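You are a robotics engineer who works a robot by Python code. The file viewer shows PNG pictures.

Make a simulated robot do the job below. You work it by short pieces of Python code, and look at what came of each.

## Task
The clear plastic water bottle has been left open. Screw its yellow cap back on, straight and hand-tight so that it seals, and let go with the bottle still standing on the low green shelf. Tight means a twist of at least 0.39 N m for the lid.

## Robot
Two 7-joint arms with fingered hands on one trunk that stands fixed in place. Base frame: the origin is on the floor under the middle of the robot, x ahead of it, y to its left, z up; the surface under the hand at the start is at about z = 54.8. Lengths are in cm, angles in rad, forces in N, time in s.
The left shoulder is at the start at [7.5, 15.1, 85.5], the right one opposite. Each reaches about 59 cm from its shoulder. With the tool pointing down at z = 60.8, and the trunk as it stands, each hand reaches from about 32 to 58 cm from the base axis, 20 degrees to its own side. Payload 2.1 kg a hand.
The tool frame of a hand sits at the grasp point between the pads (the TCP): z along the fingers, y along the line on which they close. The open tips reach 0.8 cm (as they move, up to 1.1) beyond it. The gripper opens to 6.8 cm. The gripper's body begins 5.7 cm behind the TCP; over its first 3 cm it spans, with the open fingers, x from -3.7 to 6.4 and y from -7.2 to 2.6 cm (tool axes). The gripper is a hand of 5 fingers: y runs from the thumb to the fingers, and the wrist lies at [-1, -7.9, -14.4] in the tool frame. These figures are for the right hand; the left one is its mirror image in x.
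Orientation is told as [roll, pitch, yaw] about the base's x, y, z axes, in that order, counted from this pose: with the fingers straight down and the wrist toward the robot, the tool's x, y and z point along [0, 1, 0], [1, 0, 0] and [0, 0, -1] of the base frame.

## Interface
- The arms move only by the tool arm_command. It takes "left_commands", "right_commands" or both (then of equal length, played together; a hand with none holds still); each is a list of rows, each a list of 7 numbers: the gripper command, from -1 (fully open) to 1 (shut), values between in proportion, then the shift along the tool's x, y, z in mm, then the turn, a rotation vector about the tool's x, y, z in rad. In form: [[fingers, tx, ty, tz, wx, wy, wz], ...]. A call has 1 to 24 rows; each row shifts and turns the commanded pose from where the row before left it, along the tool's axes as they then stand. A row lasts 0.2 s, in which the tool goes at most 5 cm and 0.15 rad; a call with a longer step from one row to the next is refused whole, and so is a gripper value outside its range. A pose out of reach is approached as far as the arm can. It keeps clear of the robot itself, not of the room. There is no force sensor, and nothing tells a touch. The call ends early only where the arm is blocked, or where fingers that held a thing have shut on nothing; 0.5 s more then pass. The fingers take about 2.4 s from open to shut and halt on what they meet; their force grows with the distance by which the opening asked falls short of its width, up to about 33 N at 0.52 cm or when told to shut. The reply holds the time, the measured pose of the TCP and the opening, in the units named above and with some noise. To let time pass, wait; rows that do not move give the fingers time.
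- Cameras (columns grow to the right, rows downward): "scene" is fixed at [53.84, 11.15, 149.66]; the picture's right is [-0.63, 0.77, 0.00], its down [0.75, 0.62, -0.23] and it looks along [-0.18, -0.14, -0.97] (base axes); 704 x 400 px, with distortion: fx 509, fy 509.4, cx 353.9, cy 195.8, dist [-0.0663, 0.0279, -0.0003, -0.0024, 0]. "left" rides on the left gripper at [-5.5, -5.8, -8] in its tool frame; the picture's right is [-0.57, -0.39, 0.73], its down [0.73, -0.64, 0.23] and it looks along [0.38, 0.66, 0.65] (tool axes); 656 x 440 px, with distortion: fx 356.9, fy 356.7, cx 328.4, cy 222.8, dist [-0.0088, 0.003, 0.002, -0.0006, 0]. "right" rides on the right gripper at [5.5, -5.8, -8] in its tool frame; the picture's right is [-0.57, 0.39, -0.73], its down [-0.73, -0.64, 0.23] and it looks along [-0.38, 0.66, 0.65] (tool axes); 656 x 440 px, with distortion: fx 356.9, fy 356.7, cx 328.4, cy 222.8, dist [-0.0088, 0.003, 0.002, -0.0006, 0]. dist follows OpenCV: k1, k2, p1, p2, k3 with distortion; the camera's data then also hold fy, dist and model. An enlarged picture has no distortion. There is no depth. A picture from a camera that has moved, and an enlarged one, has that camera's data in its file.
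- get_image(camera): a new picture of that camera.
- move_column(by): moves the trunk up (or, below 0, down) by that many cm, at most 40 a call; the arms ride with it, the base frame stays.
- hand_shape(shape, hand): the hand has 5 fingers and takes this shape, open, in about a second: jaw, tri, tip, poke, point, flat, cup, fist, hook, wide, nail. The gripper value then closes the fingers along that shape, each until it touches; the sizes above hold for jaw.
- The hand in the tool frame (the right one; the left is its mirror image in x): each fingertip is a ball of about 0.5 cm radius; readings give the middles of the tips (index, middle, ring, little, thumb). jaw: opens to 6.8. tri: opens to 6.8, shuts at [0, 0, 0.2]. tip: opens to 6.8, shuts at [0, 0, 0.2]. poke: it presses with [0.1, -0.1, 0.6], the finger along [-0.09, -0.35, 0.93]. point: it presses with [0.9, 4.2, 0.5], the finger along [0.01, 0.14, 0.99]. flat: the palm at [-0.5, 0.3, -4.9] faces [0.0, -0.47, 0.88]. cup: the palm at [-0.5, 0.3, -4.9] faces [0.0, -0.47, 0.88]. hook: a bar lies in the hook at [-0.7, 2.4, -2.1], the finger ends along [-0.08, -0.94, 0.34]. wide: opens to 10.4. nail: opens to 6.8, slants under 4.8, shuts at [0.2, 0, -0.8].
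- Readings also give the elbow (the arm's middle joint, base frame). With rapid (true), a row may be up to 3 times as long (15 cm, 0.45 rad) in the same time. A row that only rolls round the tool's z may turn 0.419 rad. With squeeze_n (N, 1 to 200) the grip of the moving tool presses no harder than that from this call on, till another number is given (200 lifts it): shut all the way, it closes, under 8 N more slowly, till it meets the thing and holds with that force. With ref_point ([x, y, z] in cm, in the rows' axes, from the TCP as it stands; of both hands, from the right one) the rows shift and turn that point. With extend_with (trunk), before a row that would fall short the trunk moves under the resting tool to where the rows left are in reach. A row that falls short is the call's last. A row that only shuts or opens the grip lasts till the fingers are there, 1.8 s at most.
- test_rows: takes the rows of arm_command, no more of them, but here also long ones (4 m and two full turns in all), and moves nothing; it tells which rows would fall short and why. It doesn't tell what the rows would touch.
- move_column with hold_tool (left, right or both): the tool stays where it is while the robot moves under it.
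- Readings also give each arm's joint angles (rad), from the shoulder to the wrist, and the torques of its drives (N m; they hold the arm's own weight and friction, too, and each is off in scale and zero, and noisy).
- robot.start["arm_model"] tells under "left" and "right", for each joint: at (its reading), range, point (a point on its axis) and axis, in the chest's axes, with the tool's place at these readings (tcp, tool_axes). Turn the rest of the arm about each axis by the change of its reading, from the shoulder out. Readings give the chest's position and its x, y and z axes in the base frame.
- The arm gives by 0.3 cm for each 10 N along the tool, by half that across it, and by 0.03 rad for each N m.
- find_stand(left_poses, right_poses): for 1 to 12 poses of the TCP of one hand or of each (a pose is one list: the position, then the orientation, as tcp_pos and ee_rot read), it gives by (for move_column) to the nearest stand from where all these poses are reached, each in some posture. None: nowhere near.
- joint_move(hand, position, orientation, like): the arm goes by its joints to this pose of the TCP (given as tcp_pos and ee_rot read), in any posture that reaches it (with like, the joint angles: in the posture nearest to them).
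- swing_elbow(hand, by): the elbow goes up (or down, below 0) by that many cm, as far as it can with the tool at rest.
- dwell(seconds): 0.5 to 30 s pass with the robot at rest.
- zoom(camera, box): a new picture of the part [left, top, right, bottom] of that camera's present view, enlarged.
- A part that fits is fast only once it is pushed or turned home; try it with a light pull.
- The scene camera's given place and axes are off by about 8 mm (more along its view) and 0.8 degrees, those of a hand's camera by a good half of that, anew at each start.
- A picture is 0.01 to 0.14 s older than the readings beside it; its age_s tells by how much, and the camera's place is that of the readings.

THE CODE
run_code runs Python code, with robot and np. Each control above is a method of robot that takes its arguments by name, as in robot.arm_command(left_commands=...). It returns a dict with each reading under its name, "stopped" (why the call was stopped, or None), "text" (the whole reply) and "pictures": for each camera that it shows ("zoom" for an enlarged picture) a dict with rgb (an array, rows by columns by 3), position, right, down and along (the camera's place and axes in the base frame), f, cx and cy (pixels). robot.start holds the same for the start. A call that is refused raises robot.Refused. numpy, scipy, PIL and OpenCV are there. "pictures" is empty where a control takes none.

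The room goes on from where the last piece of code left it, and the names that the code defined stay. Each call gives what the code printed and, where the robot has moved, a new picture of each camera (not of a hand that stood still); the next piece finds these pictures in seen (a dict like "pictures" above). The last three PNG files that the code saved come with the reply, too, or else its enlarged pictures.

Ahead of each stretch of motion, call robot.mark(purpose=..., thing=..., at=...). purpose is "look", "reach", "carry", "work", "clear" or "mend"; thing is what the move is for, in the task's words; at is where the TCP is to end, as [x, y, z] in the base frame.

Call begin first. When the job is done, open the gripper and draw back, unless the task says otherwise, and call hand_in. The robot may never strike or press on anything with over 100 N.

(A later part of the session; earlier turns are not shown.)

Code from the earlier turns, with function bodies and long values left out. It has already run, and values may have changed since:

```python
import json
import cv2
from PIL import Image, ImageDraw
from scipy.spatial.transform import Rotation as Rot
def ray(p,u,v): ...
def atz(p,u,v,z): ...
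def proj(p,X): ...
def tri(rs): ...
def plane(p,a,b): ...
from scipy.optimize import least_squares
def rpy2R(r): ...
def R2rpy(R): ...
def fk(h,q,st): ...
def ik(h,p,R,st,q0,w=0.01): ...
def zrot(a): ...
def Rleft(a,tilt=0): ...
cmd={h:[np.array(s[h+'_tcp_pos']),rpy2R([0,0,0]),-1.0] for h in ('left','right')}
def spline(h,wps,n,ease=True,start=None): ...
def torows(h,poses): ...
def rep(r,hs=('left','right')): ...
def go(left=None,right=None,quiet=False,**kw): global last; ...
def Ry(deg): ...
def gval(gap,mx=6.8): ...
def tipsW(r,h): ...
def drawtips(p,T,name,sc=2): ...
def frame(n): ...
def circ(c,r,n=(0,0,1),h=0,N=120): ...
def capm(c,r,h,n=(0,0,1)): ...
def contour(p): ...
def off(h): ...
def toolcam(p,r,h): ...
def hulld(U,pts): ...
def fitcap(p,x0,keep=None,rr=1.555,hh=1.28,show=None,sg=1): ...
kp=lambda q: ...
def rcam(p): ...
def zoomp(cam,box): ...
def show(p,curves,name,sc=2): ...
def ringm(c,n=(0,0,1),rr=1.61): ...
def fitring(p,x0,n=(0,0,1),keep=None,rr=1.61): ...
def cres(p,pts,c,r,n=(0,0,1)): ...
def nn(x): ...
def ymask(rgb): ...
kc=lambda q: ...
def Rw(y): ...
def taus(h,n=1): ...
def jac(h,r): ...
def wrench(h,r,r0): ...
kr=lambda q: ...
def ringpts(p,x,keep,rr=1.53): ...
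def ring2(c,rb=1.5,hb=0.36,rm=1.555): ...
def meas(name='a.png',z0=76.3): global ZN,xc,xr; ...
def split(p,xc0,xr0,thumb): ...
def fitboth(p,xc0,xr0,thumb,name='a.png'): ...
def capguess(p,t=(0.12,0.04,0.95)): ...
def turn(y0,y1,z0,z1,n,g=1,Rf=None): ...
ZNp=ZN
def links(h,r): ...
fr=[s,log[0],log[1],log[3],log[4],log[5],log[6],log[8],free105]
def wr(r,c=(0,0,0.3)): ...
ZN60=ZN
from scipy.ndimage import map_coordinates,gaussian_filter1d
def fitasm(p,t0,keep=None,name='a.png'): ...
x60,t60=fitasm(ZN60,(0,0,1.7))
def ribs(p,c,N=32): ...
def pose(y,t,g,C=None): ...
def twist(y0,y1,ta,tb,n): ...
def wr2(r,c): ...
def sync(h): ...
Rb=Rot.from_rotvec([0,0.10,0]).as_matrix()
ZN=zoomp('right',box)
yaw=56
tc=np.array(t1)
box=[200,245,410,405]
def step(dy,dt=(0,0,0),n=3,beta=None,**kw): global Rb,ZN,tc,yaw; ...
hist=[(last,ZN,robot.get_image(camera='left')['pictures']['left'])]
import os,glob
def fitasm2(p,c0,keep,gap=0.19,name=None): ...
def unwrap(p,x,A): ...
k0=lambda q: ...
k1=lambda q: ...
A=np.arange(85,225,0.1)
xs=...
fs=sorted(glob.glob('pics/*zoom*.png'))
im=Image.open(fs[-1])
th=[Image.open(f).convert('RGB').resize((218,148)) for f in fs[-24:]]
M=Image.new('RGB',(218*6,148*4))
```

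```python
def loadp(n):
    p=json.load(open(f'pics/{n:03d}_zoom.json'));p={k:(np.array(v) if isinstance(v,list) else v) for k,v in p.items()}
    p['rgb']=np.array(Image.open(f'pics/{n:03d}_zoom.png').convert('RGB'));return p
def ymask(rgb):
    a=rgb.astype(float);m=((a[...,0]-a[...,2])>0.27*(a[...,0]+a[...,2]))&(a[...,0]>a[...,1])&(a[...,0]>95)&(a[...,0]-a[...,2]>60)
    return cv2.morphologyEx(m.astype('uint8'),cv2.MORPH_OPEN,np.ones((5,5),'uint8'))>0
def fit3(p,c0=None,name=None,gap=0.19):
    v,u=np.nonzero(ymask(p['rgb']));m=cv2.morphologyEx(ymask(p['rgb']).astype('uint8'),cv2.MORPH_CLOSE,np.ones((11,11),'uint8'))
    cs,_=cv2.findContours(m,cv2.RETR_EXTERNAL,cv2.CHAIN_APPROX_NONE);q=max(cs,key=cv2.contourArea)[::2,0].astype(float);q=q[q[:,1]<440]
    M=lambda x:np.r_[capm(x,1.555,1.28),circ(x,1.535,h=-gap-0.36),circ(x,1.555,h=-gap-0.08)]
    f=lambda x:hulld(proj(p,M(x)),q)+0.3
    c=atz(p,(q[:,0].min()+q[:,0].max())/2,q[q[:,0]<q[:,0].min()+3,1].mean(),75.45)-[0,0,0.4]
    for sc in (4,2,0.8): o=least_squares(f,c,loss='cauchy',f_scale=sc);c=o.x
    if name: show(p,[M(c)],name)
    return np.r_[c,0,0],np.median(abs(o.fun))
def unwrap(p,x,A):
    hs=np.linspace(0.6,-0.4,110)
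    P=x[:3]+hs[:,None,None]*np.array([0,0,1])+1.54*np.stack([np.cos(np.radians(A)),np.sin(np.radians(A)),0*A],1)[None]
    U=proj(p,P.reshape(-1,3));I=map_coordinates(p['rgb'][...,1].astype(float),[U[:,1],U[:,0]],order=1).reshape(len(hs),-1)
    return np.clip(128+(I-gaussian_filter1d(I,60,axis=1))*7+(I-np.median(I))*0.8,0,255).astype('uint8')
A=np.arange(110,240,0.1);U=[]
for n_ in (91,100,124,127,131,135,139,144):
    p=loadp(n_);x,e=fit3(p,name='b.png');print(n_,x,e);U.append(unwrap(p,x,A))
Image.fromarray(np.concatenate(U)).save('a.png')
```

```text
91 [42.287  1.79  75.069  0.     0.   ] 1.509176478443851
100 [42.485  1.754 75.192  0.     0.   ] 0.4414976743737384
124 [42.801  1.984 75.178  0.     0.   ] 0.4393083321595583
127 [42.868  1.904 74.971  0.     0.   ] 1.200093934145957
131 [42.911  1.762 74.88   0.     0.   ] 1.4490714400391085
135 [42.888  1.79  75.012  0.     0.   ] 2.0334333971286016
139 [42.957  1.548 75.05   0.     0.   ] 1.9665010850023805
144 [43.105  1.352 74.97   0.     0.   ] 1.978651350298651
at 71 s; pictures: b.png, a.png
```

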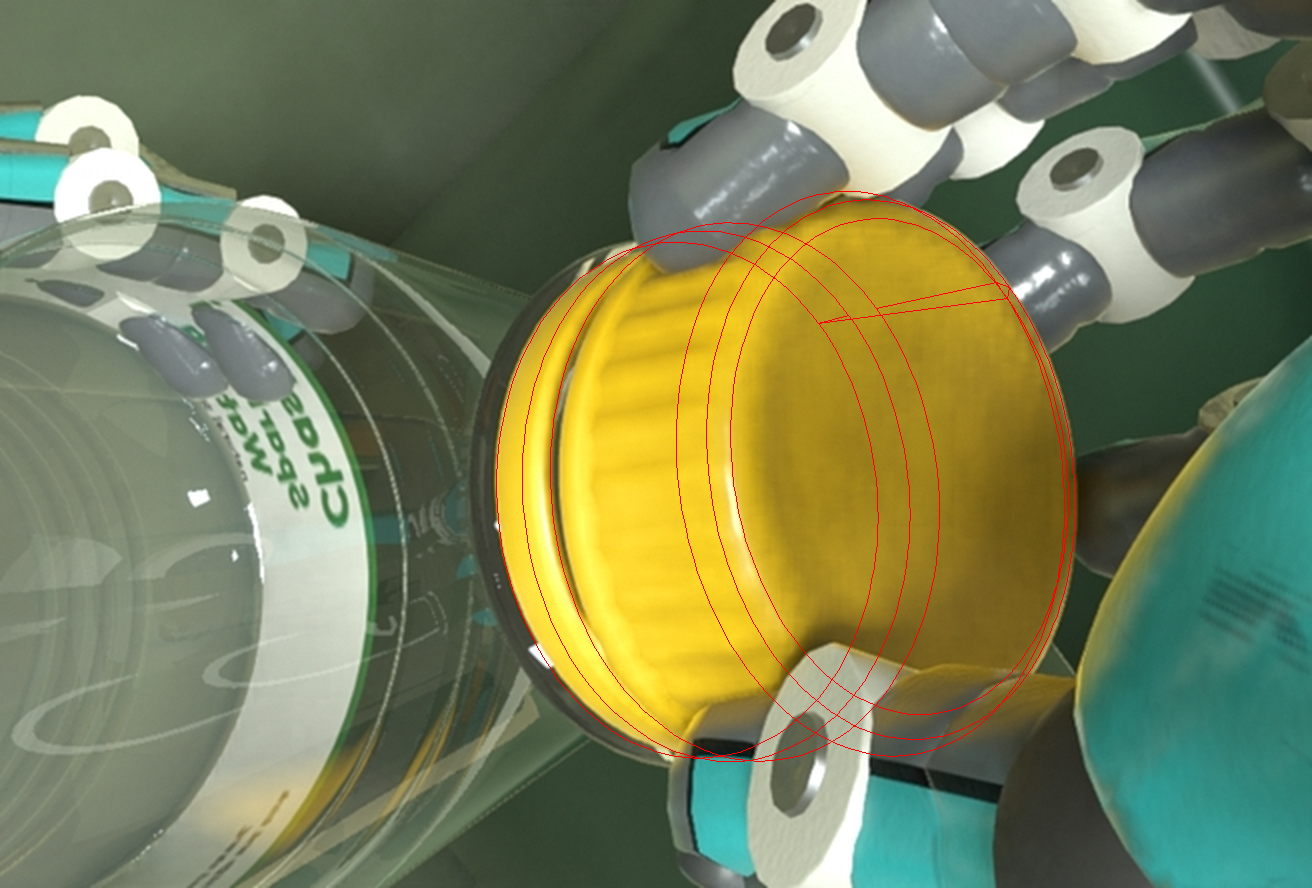

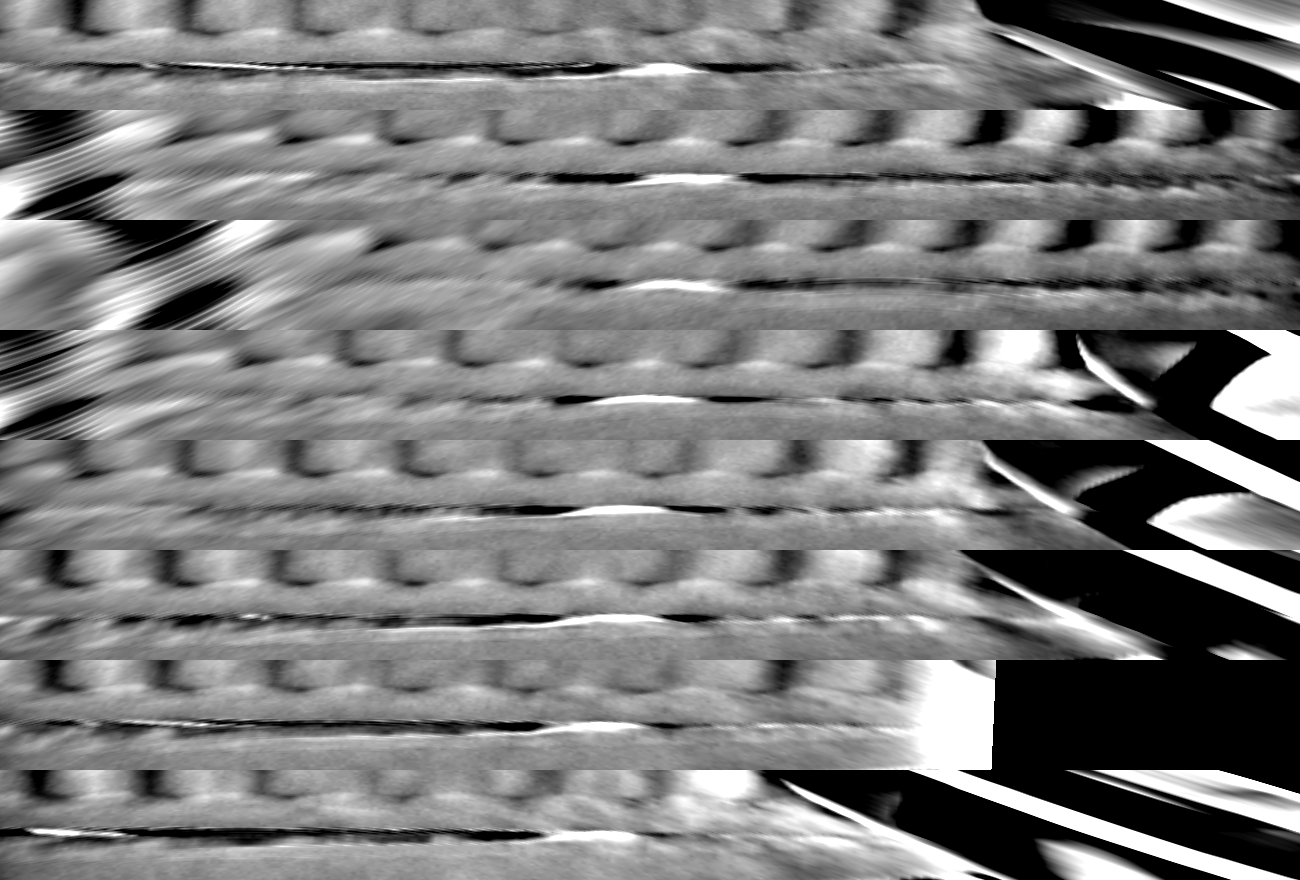

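```python
import matplotlib
def prof(p,x,da=(-14,4)):
    a0=np.degrees(np.arctan2(*(p['position']-x[:3])[[1,0]]));A=np.arange(a0+da[0],a0+da[1],0.5);hs=np.arange(-0.8,0.35,0.004)
    P=x[:3]+hs[:,None,None]*np.array([0,0,1])+1.545*np.stack([np.cos(np.radians(A)),np.sin(np.radians(A)),0*A],1)[None]
    U=proj(p,P.reshape(-1,3));a=p['rgb'].astype(float)
    return hs,map_coordinates(a[...,0],[U[:,1],U[:,0]],order=3).reshape(len(hs),-1).mean(1),map_coordinates(a[...,0]-a[...,2],[U[:,1],U[:,0]],order=3).reshape(len(hs),-1).mean(1)
def gapm(p,x,hi=(-0.1,0.3)):
    hs,R_,Y=prof(p,x);out=[]
    for I in (R_,Y):
        d=gaussian_filter1d(I,2.5,order=1)
        def pk(lo,h):
            k=np.where((hs>lo)&(hs<h))[0];i=k[np.argmax(d[k])];return hs[i]+0.004*0.5*(d[i-1]-d[i+1])/(d[i-1]-2*d[i]+d[i+1])
        e0=pk(-0.7,-0.4);out.append(pk(e0+0.52,e0+0.85)-e0)
    return np.array(out)
for n_ in (80,83,87,91,95,100,124,127,131,135,139,144):
    p=loadp(n_);x,e=fit3(p);v=p['position']-x[:3];print(n_,gapm(p,x),'elev',np.degrees(np.arctan2(v[2],np.hypot(*v[:2]))).round(1))
Zg=zoomp('right',[262,295,342,385]);Image.fromarray(Zg['rgb']).resize((1312,888),Image.LANCZOS).save('a.png');print(gapm(Zg,x))
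```

```text
Traceback (most recent call last):
  File "code56", line 2, in <module>
    import matplotlib
ModuleNotFoundError: No module named 'matplotlib'
at 71 s; pictures: none, as the robot has not moved
```

```python
def prof(p,x,da=(-14,4)):
    a0=np.degrees(np.arctan2(*(p['position']-x[:3])[[1,0]]));A=np.arange(a0+da[0],a0+da[1],0.5);hs=np.arange(-0.8,0.45,0.004)
    P=x[:3]+hs[:,None,None]*np.array([0,0,1])+1.545*np.stack([np.cos(np.radians(A)),np.sin(np.radians(A)),0*A],1)[None]
    U=proj(p,P.reshape(-1,3));a=p['rgb'].astype(float)
    return hs,map_coordinates(a[...,0],[U[:,1],U[:,0]],order=3).reshape(len(hs),-1).mean(1),map_coordinates(a[...,0]-a[...,2],[U[:,1],U[:,0]],order=3).reshape(len(hs),-1).mean(1)
def gapm(p,x):
    hs,R_,Y=prof(p,x);out=[]
    for I in (R_,Y):
        d=gaussian_filter1d(I,2.5,order=1)
        def pk(lo,h):
            k=np.where((hs>lo)&(hs<min(h,0.43)))[0];i=k[np.argmax(d[k])];return hs[i]+0.004*0.5*(d[i-1]-d[i+1])/(d[i-1]-2*d[i]+d[i+1])
        e0=pk(-0.7,-0.4);out.append(pk(e0+0.52,e0+0.87)-e0)
    return np.array(out)
for n_ in (80,83,87,91,95,100,124,127,131,135,139,144):
    p=loadp(n_);x,e=fit3(p,gap={80:0.45,83:0.28,87:0.28}.get(n_,0.22));v=p['position']-x[:3];print(n_,gapm(p,x),'elev',np.degrees(np.arctan2(v[2],np.hypot(*v[:2]))).round(1),x[:3],round(e,2))
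Zg=zoomp('right',[262,295,342,385]);Image.fromarray(Zg['rgb']).resize((1312,888),Image.LANCZOS).save('a.png');print(gapm(Zg,x))
```

```text
80 [0.533 0.499] elev 46.8 [42.483  2.003 75.394] 0.83
83 [0.51  0.613] elev 46.1 [42.288  1.854 75.229] 1.7
87 [0.632 0.636] elev 47.3 [42.476  2.055 75.16 ] 0.57
91 [0.587 0.589] elev 47.5 [42.319  1.78  75.046] 1.2
95 [0.599 0.6  ] elev 46.6 [42.241  1.402 75.142] 0.94
100 [0.551 0.565] elev 50.6 [42.512  1.761 75.171] 0.5
124 [0.601 0.614] elev 56.0 [42.825  1.998 75.149] 0.5
127 [0.528 0.54 ] elev 50.5 [42.905  1.918 74.936] 1.16
131 [0.552 0.555] elev 50.1 [42.952  1.767 74.842] 1.51
135 [0.564 0.58 ] elev 49.6 [42.935  1.781 74.971] 1.64
139 [0.596 0.603] elev 48.8 [42.997  1.529 75.013] 1.85
144 [0.621 0.619] elev 48.1 [43.142  1.327 74.933] 1.81
[0.618 0.616]
at 71 s; pictures: a.png
```

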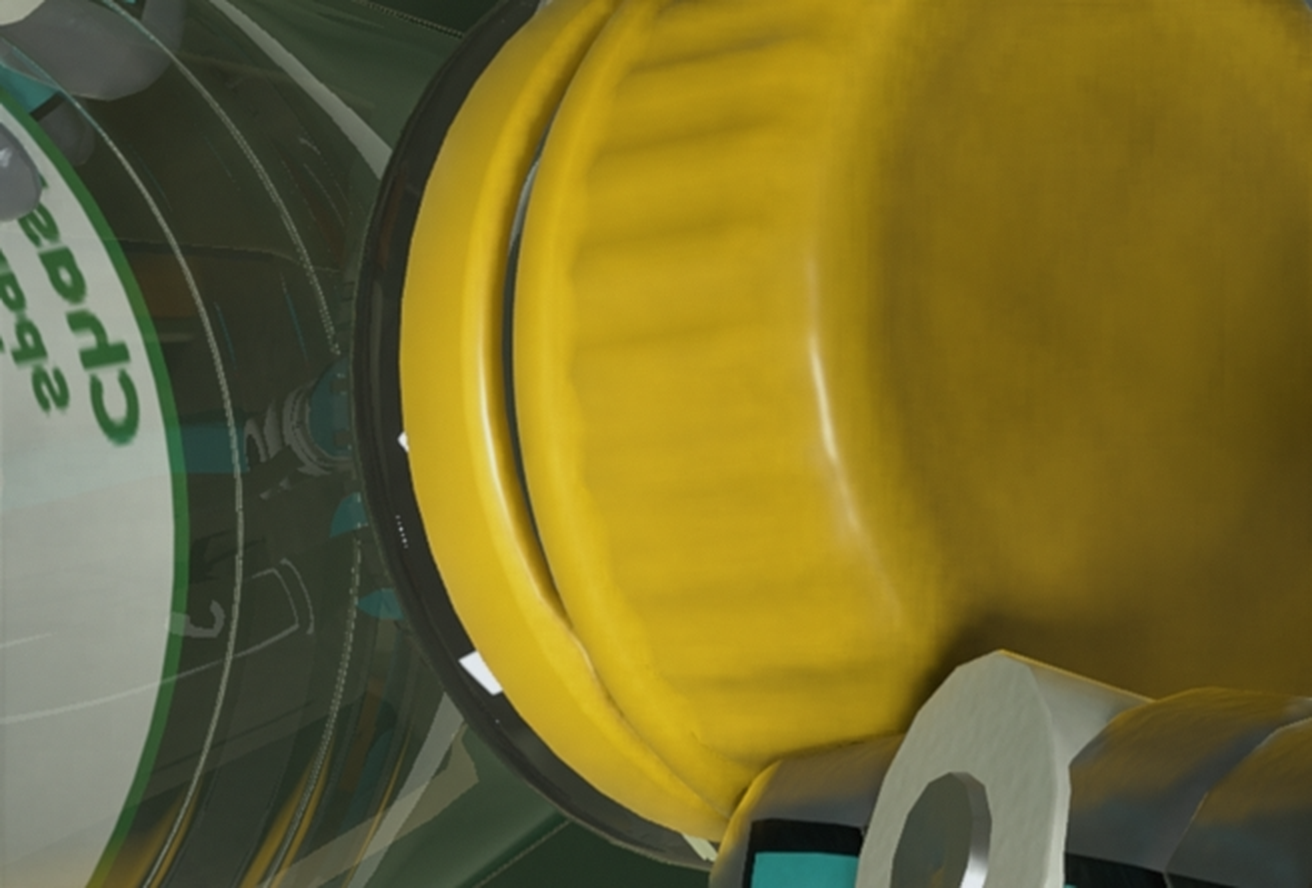

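```python
def strips(k,A=np.arange(70,200,0.1),name='c.png'):
    U=[]
    for r_,p,_ in hist[k:]:
        x,e=fit3(p);U.append(unwrap(p,x,A))
    Image.fromarray(np.concatenate(U)).save(name)
r=step(5,(-0.05,0,0),2)
r=step(5,(-0.05,0,0),2)
strips(0)
```

```text
t 71.9 stopped None chest [5.96, -0.1, 86.05]
right [43.1, 2.96, 75.99] [0.104, -0.005, 0.08] cmd [43.186  2.751 75.935] [0.1  0.   0.07] gap 1.09
  tips [[0.51, 0.33, 0.07], [-0.22, 1.25, 0.23], [-2.01, 1.25, 0.05], [-2.9, 0.55, -0.76], [-1.65, -1.89, -0.11]]
  q [2.105, 0.316, -1.71, 1.71, 1.199, -1.25, 1.45] tau [6.78, 0.78, 2.45, -1.75, -0.62, -0.39, 0.29] elbow [28.26, -19.57, 91.05]
t 71.9 stopped None chest [5.96, -0.1, 86.05]
left [43.01, 0.99, 65.95] [-1.584, -0.034, 0.419] cmd [42.839  1.023 66.055] [-1.585 -0.036  0.432] gap 5.47
  tips [[-0.32, 3.48, 0.31], [0.74, 2.87, 0.41], [1.71, 2.94, 0.06], [2.86, 3.62, -1.19], [-0.07, -3.04, 0.27]]
  q [0.534, 0.531, -0.836, 1.765, 1.99, 0.309, 0.117] tau [2.61, 1.68, 0.17, 1.37, -0.04, 0.24, -0.1] elbow [14.9, 24.66, 67.0]
wrench (array([ 2.12 , -1.386,  1.308, -0.031, -0.017, -0.414]), np.float64(0.05571210092559084))
t 72.8 stopped None chest [5.96, -0.09, 86.06]
right [43.13, 2.89, 75.92] [0.103, -0.007, 0.0] cmd [43.261  2.767 75.94 ] [ 0.1    0.    -0.017] gap 1.04
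  tips [[0.5, 0.22, -0.05], [-0.73, 1.28, 0.26], [-2.01, 1.25, 0.05], [-2.81, 0.6, -0.83], [-1.7, -1.88, -0.14]]
  q [2.133, 0.288, -1.745, 1.7, 1.206, -1.272, 1.543] tau [6.52, 1.89, 2.58, -1.48, -0.53, -0.4, 0.28] elbow [28.43, -18.83, 91.91]
t 72.8 stopped None chest [5.96, -0.09, 86.06]
left [42.99, 0.98, 65.95] [-1.582, -0.038, 0.417] cmd [42.839  1.023 66.055] [-1.585 -0.036  0.432] gap 5.46
  tips [[-0.32, 3.48, 0.31], [0.74, 2.87, 0.41], [1.71, 2.94, 0.06], [2.91, 3.52, -1.15], [-0.07, -3.04, 0.27]]
  q [0.534, 0.531, -0.836, 1.765, 1.988, 0.307, 0.119] tau [2.27, 2.09, 0.68, 1.22, -0.14, 0.29, 0.0] elbow [14.9, 24.66, 67.0]
wrench (array([ 1.401, -1.795,  1.613,  0.011, -0.009, -0.371]), np.float64(0.05565503998275703))
at 73 s; pictures: scene, right, a.png, b.png, c.png
```

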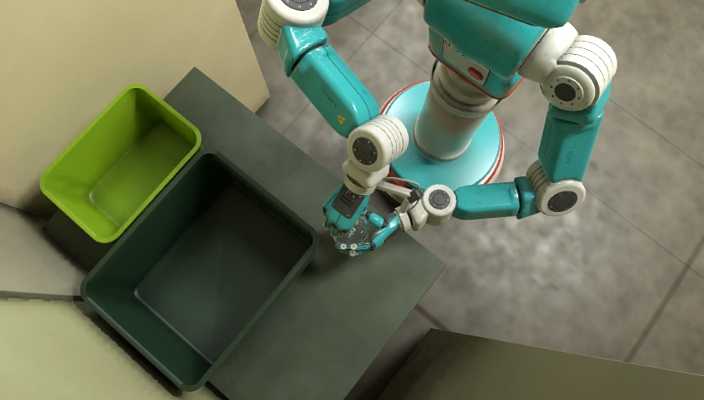

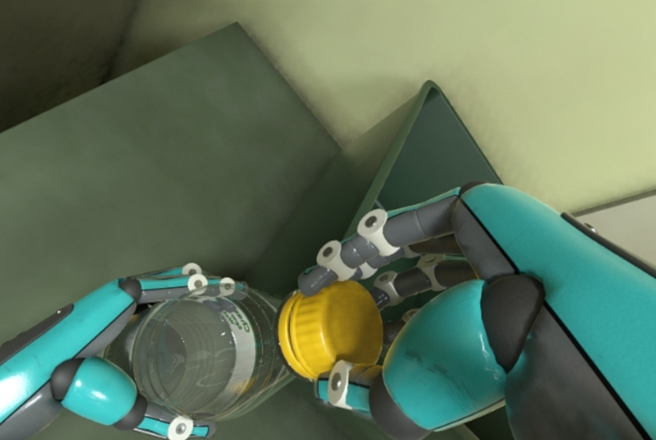

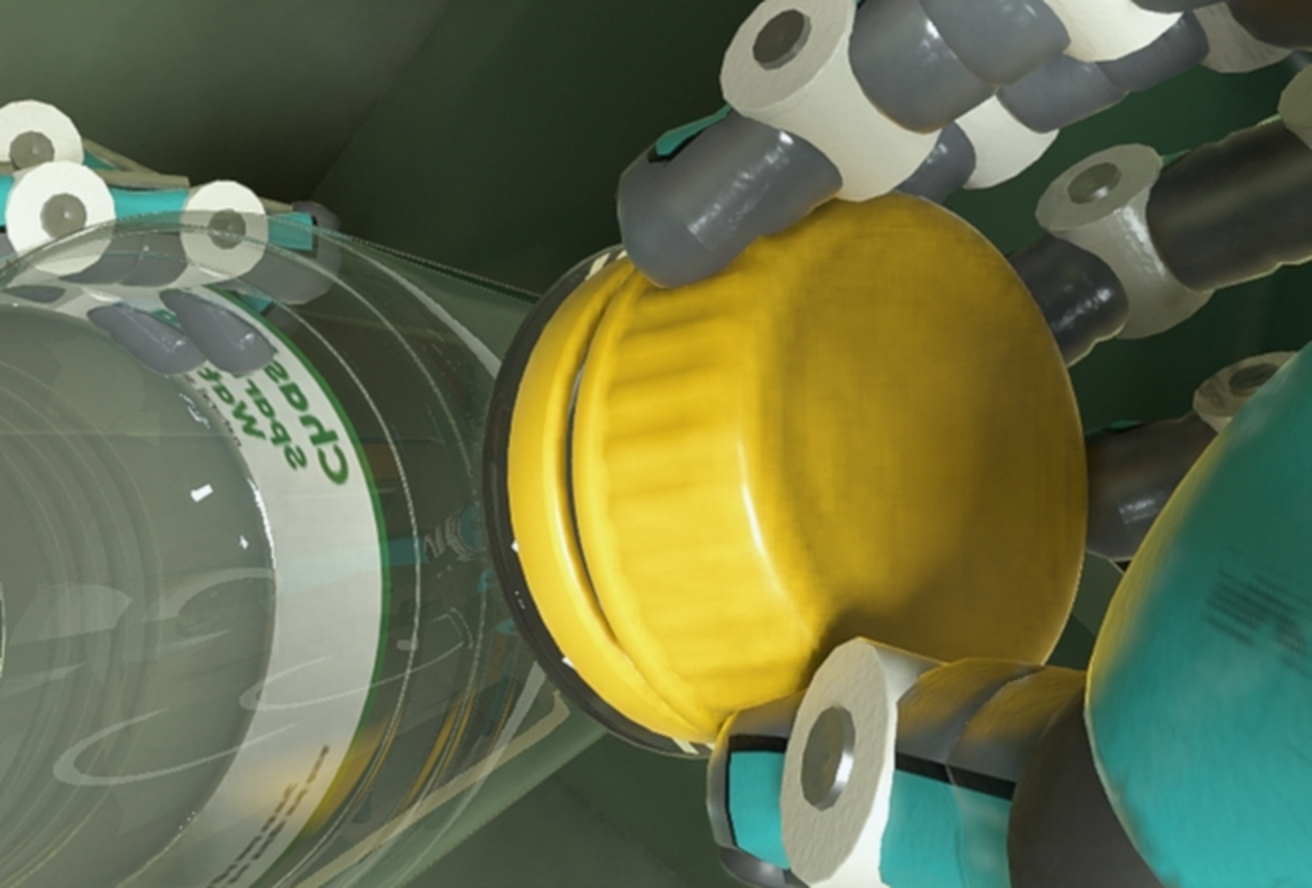

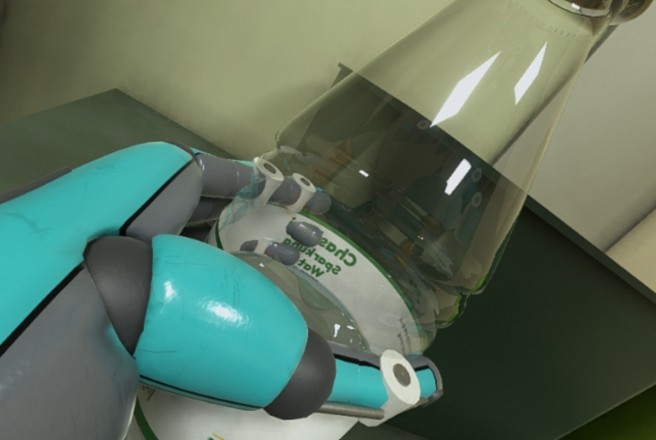

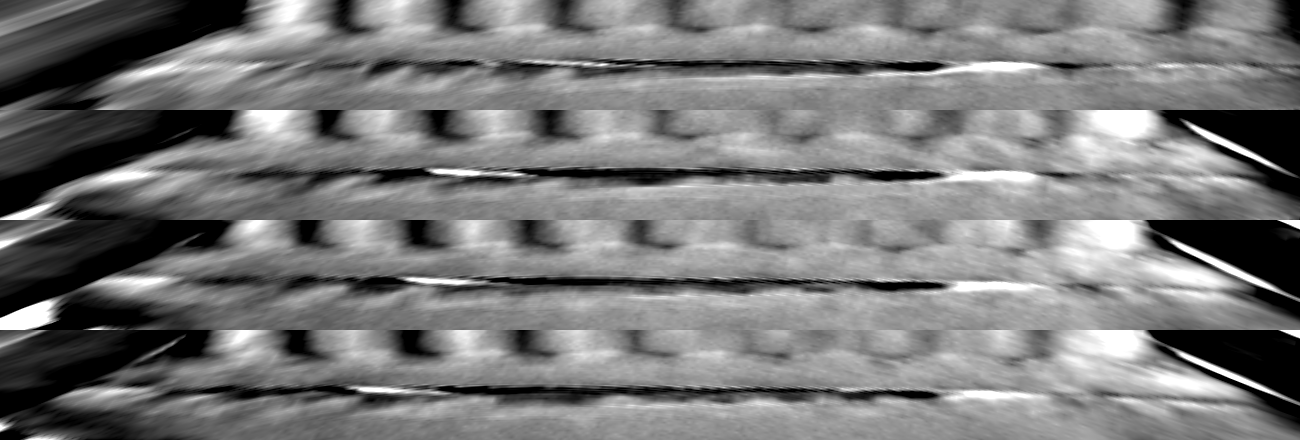

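```python
r=step(7,(-0.05,0,-0.1),3,beta=0.17,squeeze_n=200)
if not r['stopped'] and r['right_fingertips'][4][0]>-2.3:
    r=step(7,(-0.05,0,-0.03),3,beta=0.22)
strips(2,np.arange(60,190,0.1))
```

```text
t 74.1 stopped None chest [5.93, -0.11, 86.07]
right [43.29, 2.84, 75.81] [0.171, -0.005, -0.127] cmd [43.364  2.709 75.909] [ 0.17  0.   -0.14] gap 1.53
  tips [[0.37, -0.1, -0.1], [-0.61, 1.18, 0.31], [-2.01, 1.25, 0.05], [-2.98, 0.45, -0.88], [-2.24, -1.87, -0.35]]
  q [2.121, 0.29, -1.735, 1.714, 1.176, -1.307, 1.7] tau [7.04, 1.73, 2.2, -1.24, -0.29, -0.42, 0.28] elbow [28.18, -18.87, 91.85]
t 74.1 stopped None chest [5.93, -0.11, 86.07]
left [42.95, 0.93, 65.96] [-1.582, -0.036, 0.419] cmd [42.839  1.023 66.055] [-1.585 -0.036  0.432] gap 5.36
  tips [[-0.29, 3.43, 0.27], [0.74, 2.87, 0.41], [1.71, 2.94, 0.06], [2.81, 3.58, -1.14], [-0.02, -3.13, 0.17]]
  q [0.534, 0.531, -0.84, 1.765, 1.991, 0.311, 0.113] tau [1.94, 2.03, 1.11, 0.48, 0.01, 0.71, -0.05] elbow [14.9, 24.66, 67.0]
wrench (array([-0.179, -2.126,  1.748,  0.022,  0.004, -0.362]), np.float64(0.056759403435453396))
t 75.2 stopped None chest [5.96, 0.05, 86.05]
right [43.37, 2.61, 75.96] [0.223, -0.006, -0.248] cmd [43.463  2.648 75.934] [ 0.22   0.    -0.262] gap 1.31
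  tips [[0.32, -0.51, -0.36], [-0.63, 1.01, 0.16], [-1.85, 1.27, -0.03], [-3.17, 0.35, -0.94], [-2.35, -1.84, -0.49]]
  q [2.112, 0.283, -1.73, 1.719, 1.152, -1.354, 1.84] tau [5.28, 1.12, 1.35, -1.42, -0.02, -0.84, 0.17] elbow [28.24, -18.66, 91.48]
t 75.2 stopped None chest [5.96, 0.05, 86.05]
left [42.84, 0.91, 66.08] [-1.582, -0.036, 0.419] cmd [42.839  1.023 66.055] [-1.585 -0.036  0.432] gap 5.38
  tips [[-0.29, 3.43, 0.27], [0.8, 2.81, 0.44], [1.71, 2.94, 0.06], [2.81, 3.58, -1.14], [0.02, -3.17, 0.22]]
  q [0.534, 0.527, -0.84, 1.763, 1.991, 0.312, 0.112] tau [2.57, 2.41, 1.31, -0.18, 0.15, 0.87, -0.04] elbow [14.7, 24.4, 67.17]
wrench (array([-0.529, -3.898, -1.765, -0.018,  0.011, -0.342]), np.float64(0.057832525835732174))
at 75 s; pictures: scene, right, a.png, b.png, c.png
```

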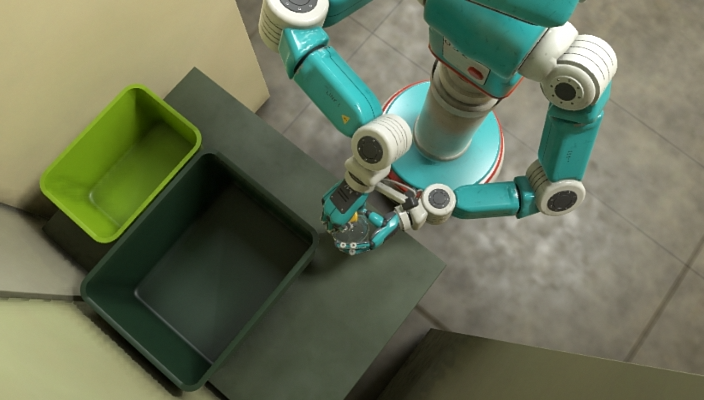

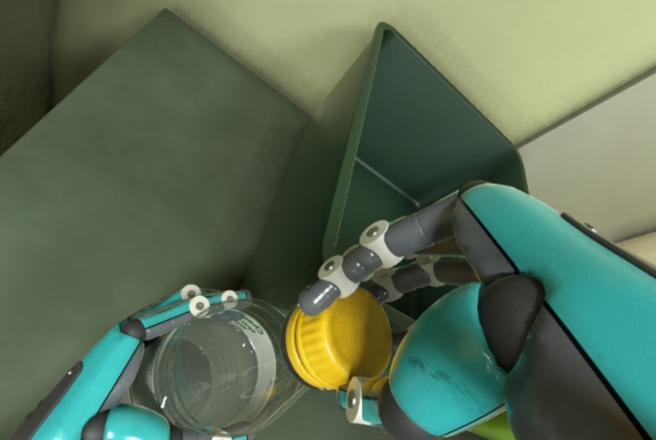

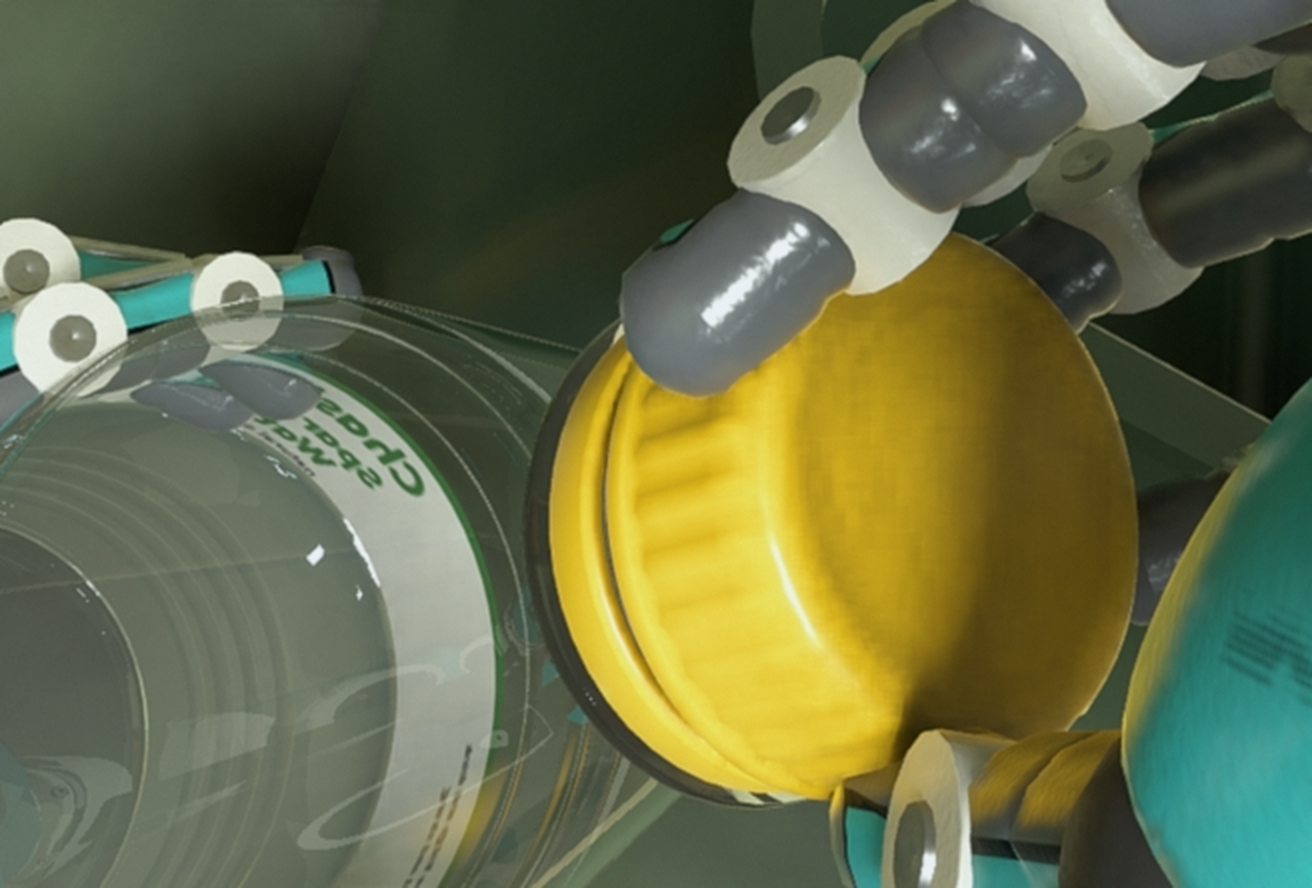

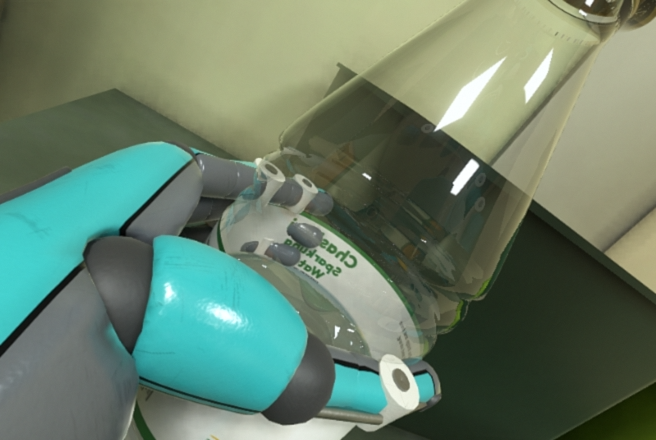

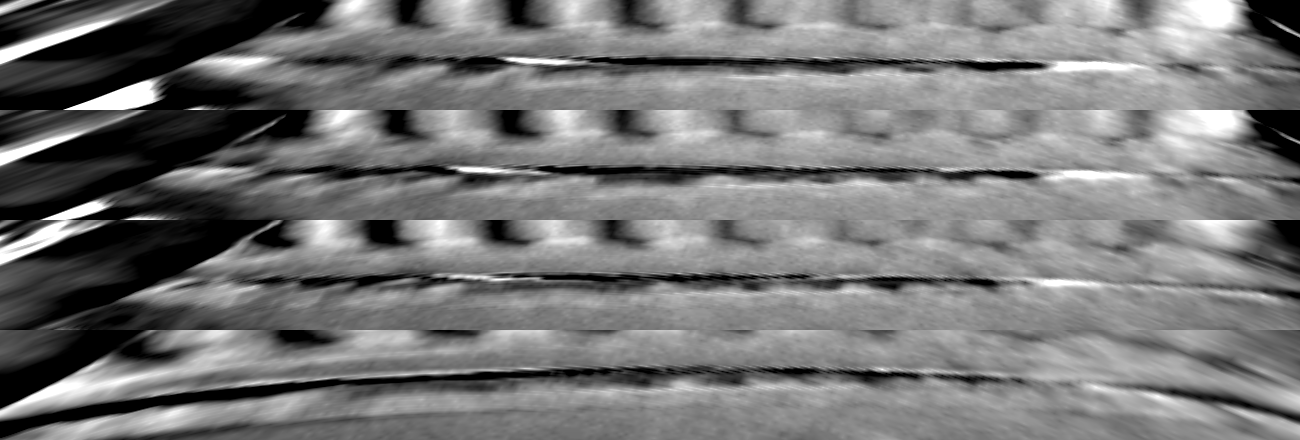

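```python
def step(dy,dt=(0,0,0),n=3,beta=None,g=1.0,**kw):
    global yaw,tc,ZN,Rb
    b0=Rot.from_matrix(Rb).as_rotvec()[1];b1=b0 if beta is None else beta;rows=[]
    for a in np.arange(1,n+1)/n:
        Rb=Rot.from_rotvec([0,b0+(b1-b0)*a,0]).as_matrix();rows.append(pose(yaw-dy*a,tc+np.array(dt)*a,g))
    r=go(right=rows,**kw);yaw-=dy;tc=tc+dt;print('left',r['left_tcp_pos'],r['left_ee_rot'],r['left_joint torques'])
    ZN=zoomp('right',box);Image.fromarray(ZN['rgb']).resize((1312,888),Image.LANCZOS).save('a.png')
    T=np.array(r['right_fingertips']);c=(T[4]+(T[1]+T[2])/2)/2
    print('wrench',wr2(r,c))
    Lp=robot.get_image(camera='left')['pictures']['left'];Image.fromarray(Lp['rgb']).save('b.png');hist.append((r,ZN,Lp))
    return r
print(tc,yaw)
r=step(3,(-0.15,0,0),4,beta=0.18,g=gval(1.25))
```

```text
[-1.07 -0.41  0.69] -15
t 76.6 stopped None chest [5.92, 0.05, 86.06]
right [43.52, 2.94, 75.89] [0.185, 0.0, -0.307] cmd [43.558  2.789 75.924] [ 0.18   0.    -0.314] gap 1.07
  tips [[0.26, -0.41, -0.23], [-0.5, 1.31, 0.3], [-1.76, 1.66, 0.05], [-3.08, 0.54, -0.79], [-2.11, -1.83, -0.34]]
  q [2.119, 0.229, -1.731, 1.662, 1.178, -1.412, 1.859] tau [4.84, 0.91, 1.04, -1.54, -0.38, -0.54, 0.09] elbow [28.46, -17.4, 91.35]
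left [42.91, 0.9, 66.03] [-1.581, -0.031, 0.427] [2.53, 2.48, 0.57, 0.52, -0.1, 0.44, -0.2]
wrench (array([ 2.827, -2.719, -3.783, -0.034, -0.012, -0.173]), np.float64(0.05814666710737778))
at 77 s; pictures: scene, right, a.png, b.png
```

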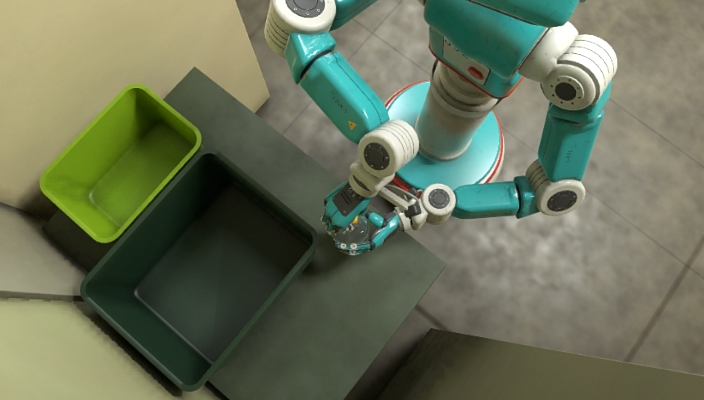

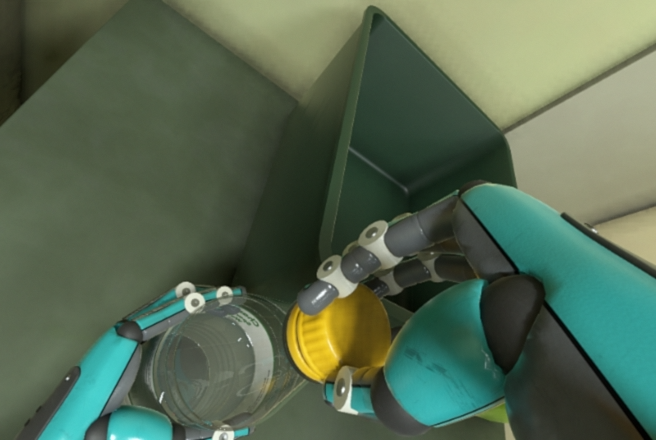

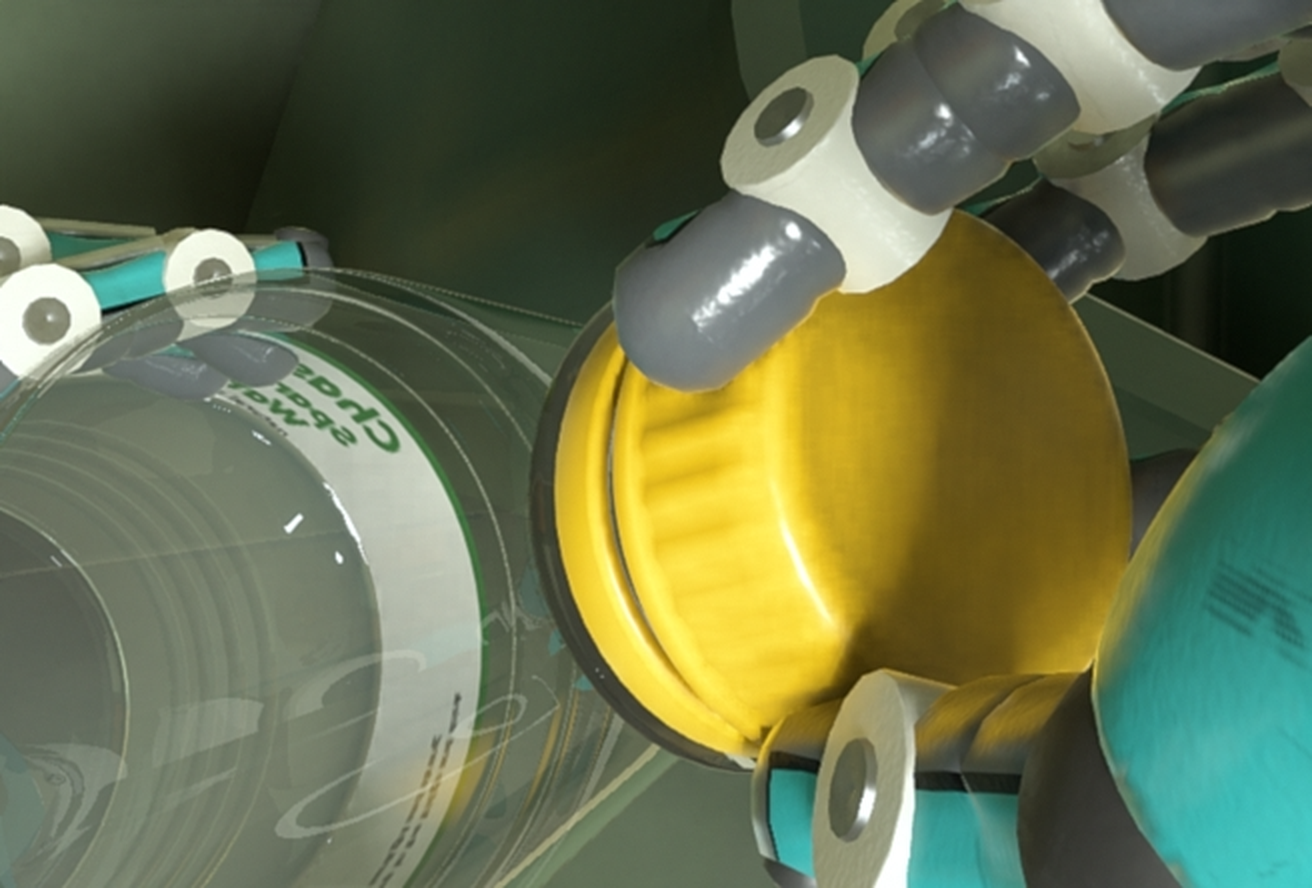

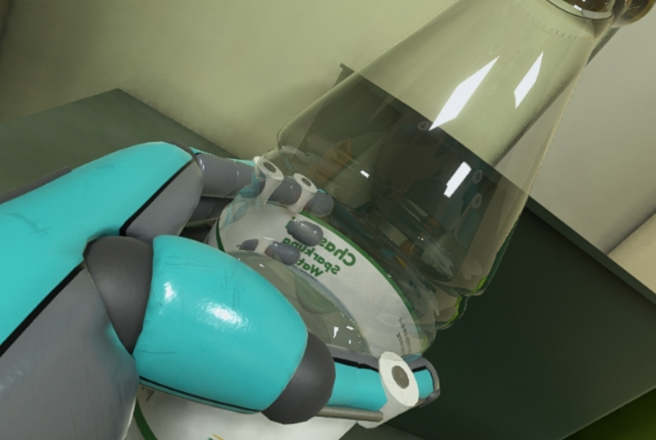

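```python
p,R,_=cmd['right']
Rb=Rot.from_rotvec([0,0.10,0]).as_matrix();t0=np.array([-0.68,-0.35,0.8]);g=gval(5.0)
rows=[(p,R,g)]
for a in np.arange(1,10)/9:
    Rb=Rot.from_rotvec([0,0.18-0.08*a,0]).as_matrix();rows.append(pose(-18+73*a,tc+(t0-tc)*a,g))
r=go(right=rows);yaw=55;tc=t0.copy();fr.append(r);print('left',r['left_tcp_pos'],r['left_ee_rot'],r['left_joint torques'])
print(wr2(r,(-0.6,-0.3,0.2)))
ZN=zoomp('right',[190,225,400,385]);ZN55=ZN
x55,t55=fitasm(ZN,tc+[0.15,0.15,0],keep=lambda q:(q[:,1]<360));print(ribs(ZN,x55[:3]))
x,e=fit3(ZN);A=np.arange(140,260,0.1)
Image.fromarray(np.concatenate([unwrap(loadp(100),fit3(loadp(100))[0],A),unwrap(loadp(124),fit3(loadp(124))[0],A),unwrap(ZN,np.r_[x55[:3],0,0],A)])).save('c.png')
LB=robot.get_image(camera='left')['pictures']['left'];Image.fromarray(LB['rgb']).save('b.png')
```

```text
t 79.9 stopped None chest [6.01, 0.03, 86.03]
right [42.43, 2.51, 75.75] [0.098, -0.001, 0.965] cmd [42.547  2.52  75.891] [0.1  0.   0.96] gap 4.99
  tips [[0.4, 3.06, 0.2], [-0.68, 2.92, 0.22], [-1.83, 2.99, -0.04], [-2.8, 2.81, -0.75], [0.0, -3.03, 0.21]]
  q [1.962, 0.442, -1.566, 1.536, 1.691, -0.986, 0.166] tau [5.92, -0.37, 2.24, -0.6, -0.08, 0.28, 0.01] elbow [28.12, -22.26, 88.49]
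left [42.9, 0.9, 66.01] [-1.586, -0.037, 0.43] [3.32, 1.21, 1.1, 1.48, -0.11, 0.08, 0.0]
(array([ 1.29 ,  1.192, -1.725,  0.002,  0.01 ,  0.019]), np.float64(0.05988591454689894))
cap [42.916  1.666 74.967  0.145] in tool [-0.779 -0.41   0.8  ] 0.5362800509685854
(np.float64(-0.9269201823562926), np.float64(3.120425355352482))
at 80 s; pictures: scene, right, a.png, c.png, b.png
```

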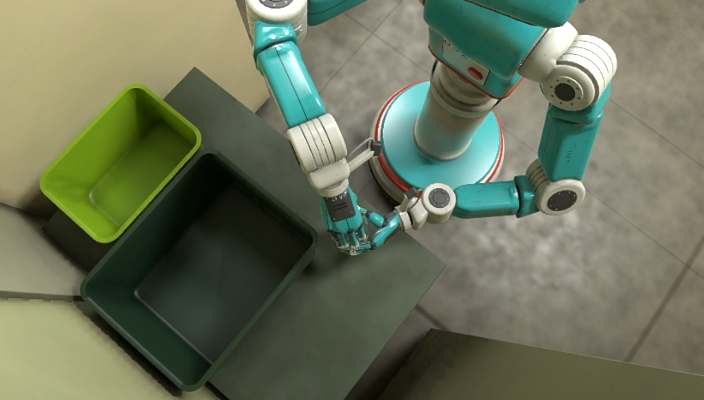

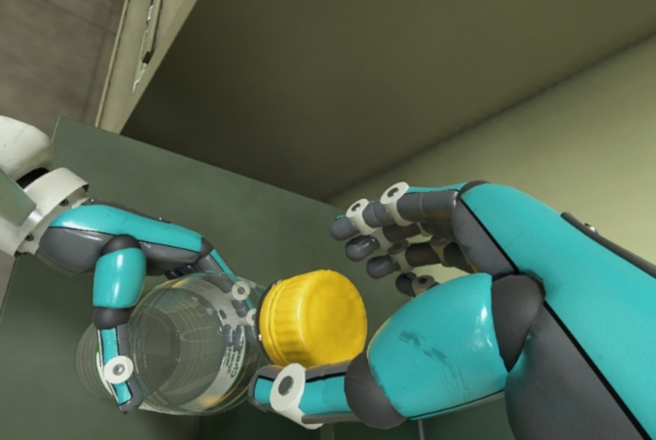

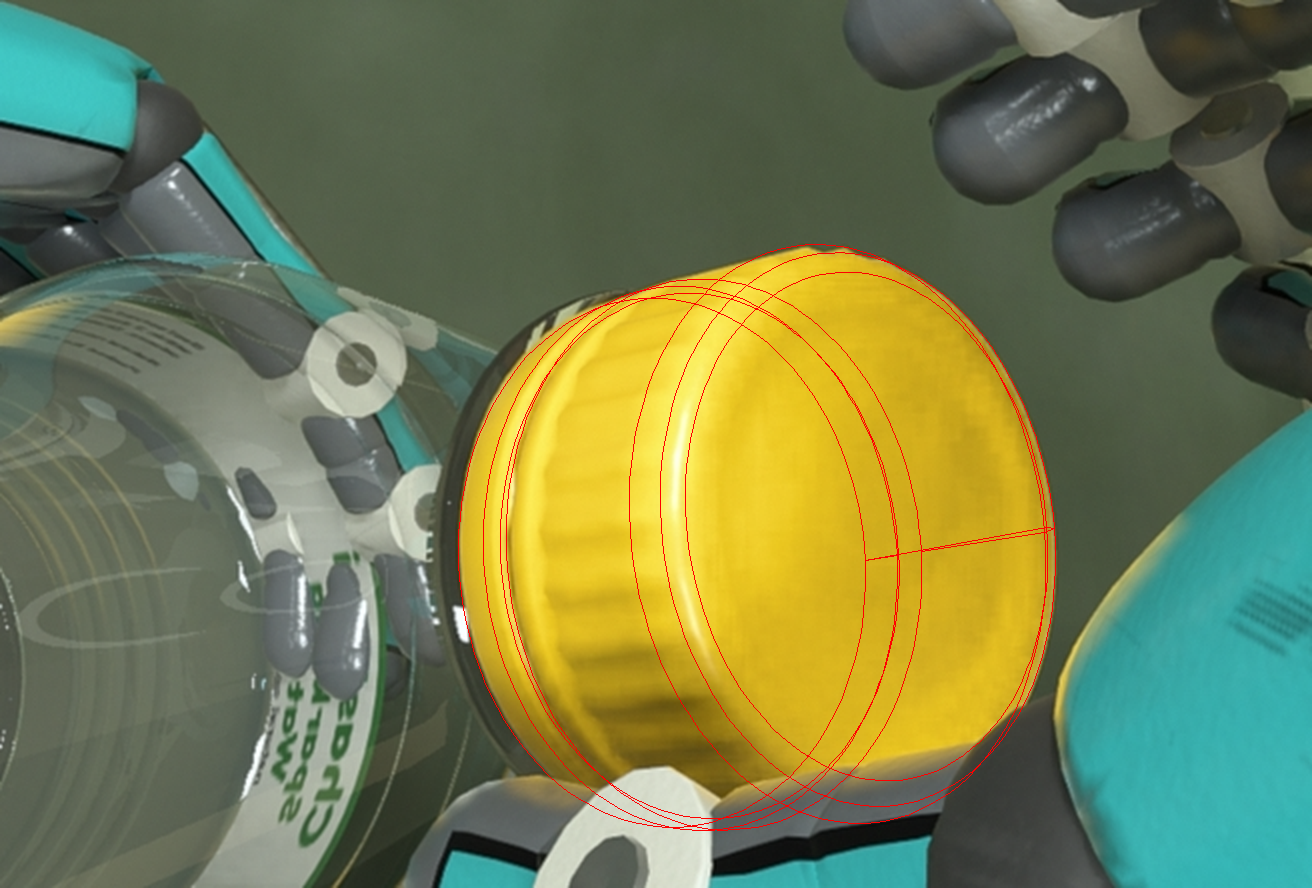

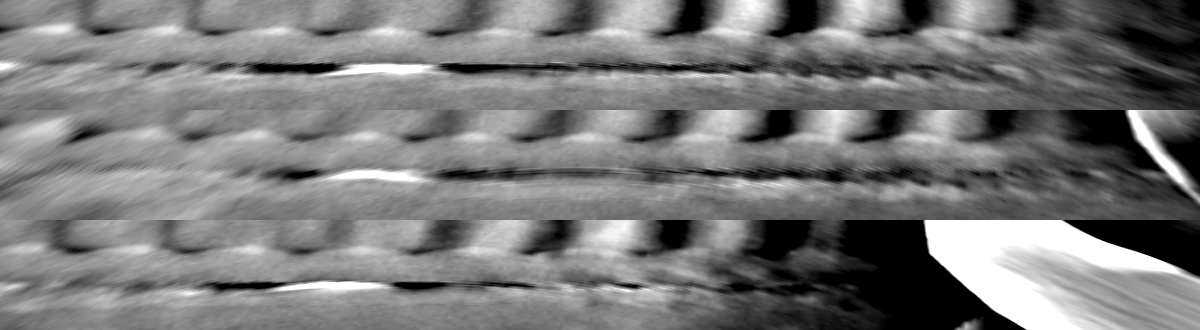

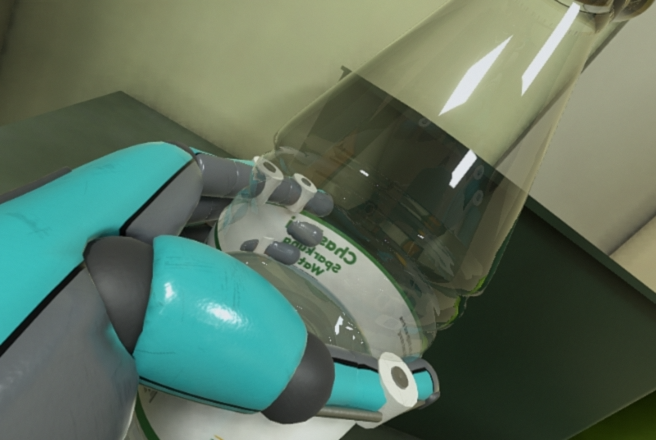

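```python
CC=cmd['right'][0]+cmd['right'][1]@np.array([-0.79,-0.56,0.8]);tc=np.array([-0.65,-0.55,0.8]);gp=gval(1.35)
r=go(right=[pose(55,tc,gval(4.6)),pose(55,tc,gp)])
box=[195,235,405,395]
r=step(14,(-0.2,0,0),3,g=gp)
```

```text
t 81.6 stopped None chest [5.94, 0.01, 85.98]
right [42.47, 2.52, 75.67] [0.098, -0.001, 0.965] cmd [42.656  2.432 75.877] [0.1  0.   0.96] gap 1.51
  tips [[0.49, 0.82, 0.2], [-0.82, 1.24, 0.18], [-1.89, 0.94, 0.04], [-2.8, 0.58, -0.75], [0.24, -1.84, 0.18]]
  q [1.96, 0.442, -1.564, 1.531, 1.691, -0.988, 0.161] tau [6.06, 0.07, 2.78, -1.11, -0.1, 0.1, -0.03] elbow [28.01, -22.34, 88.66]
t 82.8 stopped None chest [5.89, 0.01, 85.99]
right [42.65, 2.64, 75.78] [0.099, -0.002, 0.724] cmd [42.717  2.595 75.897] [0.1   0.    0.716] gap 1.77
  tips [[0.19, 0.82, 0.16], [-0.69, 1.26, 0.23], [-1.85, 1.09, 0.0], [-2.8, 0.58, -0.75], [-0.38, -2.06, 0.18]]
  q [2.016, 0.442, -1.627, 1.627, 1.506, -0.974, 0.565] tau [5.47, 0.51, 2.17, -0.72, -0.29, -0.07, -0.01] elbow [27.92, -22.19, 89.52]
left [42.92, 0.86, 66.01] [-1.585, -0.034, 0.43] [3.04, 1.7, 0.83, 0.65, -0.02, 0.28, -0.12]
wrench (array([ 1.222, -1.065, -1.776, -0.006, -0.011, -0.016]), np.float64(0.05886557662339448))
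at 83 s; pictures: scene, right, a.png, b.png
```

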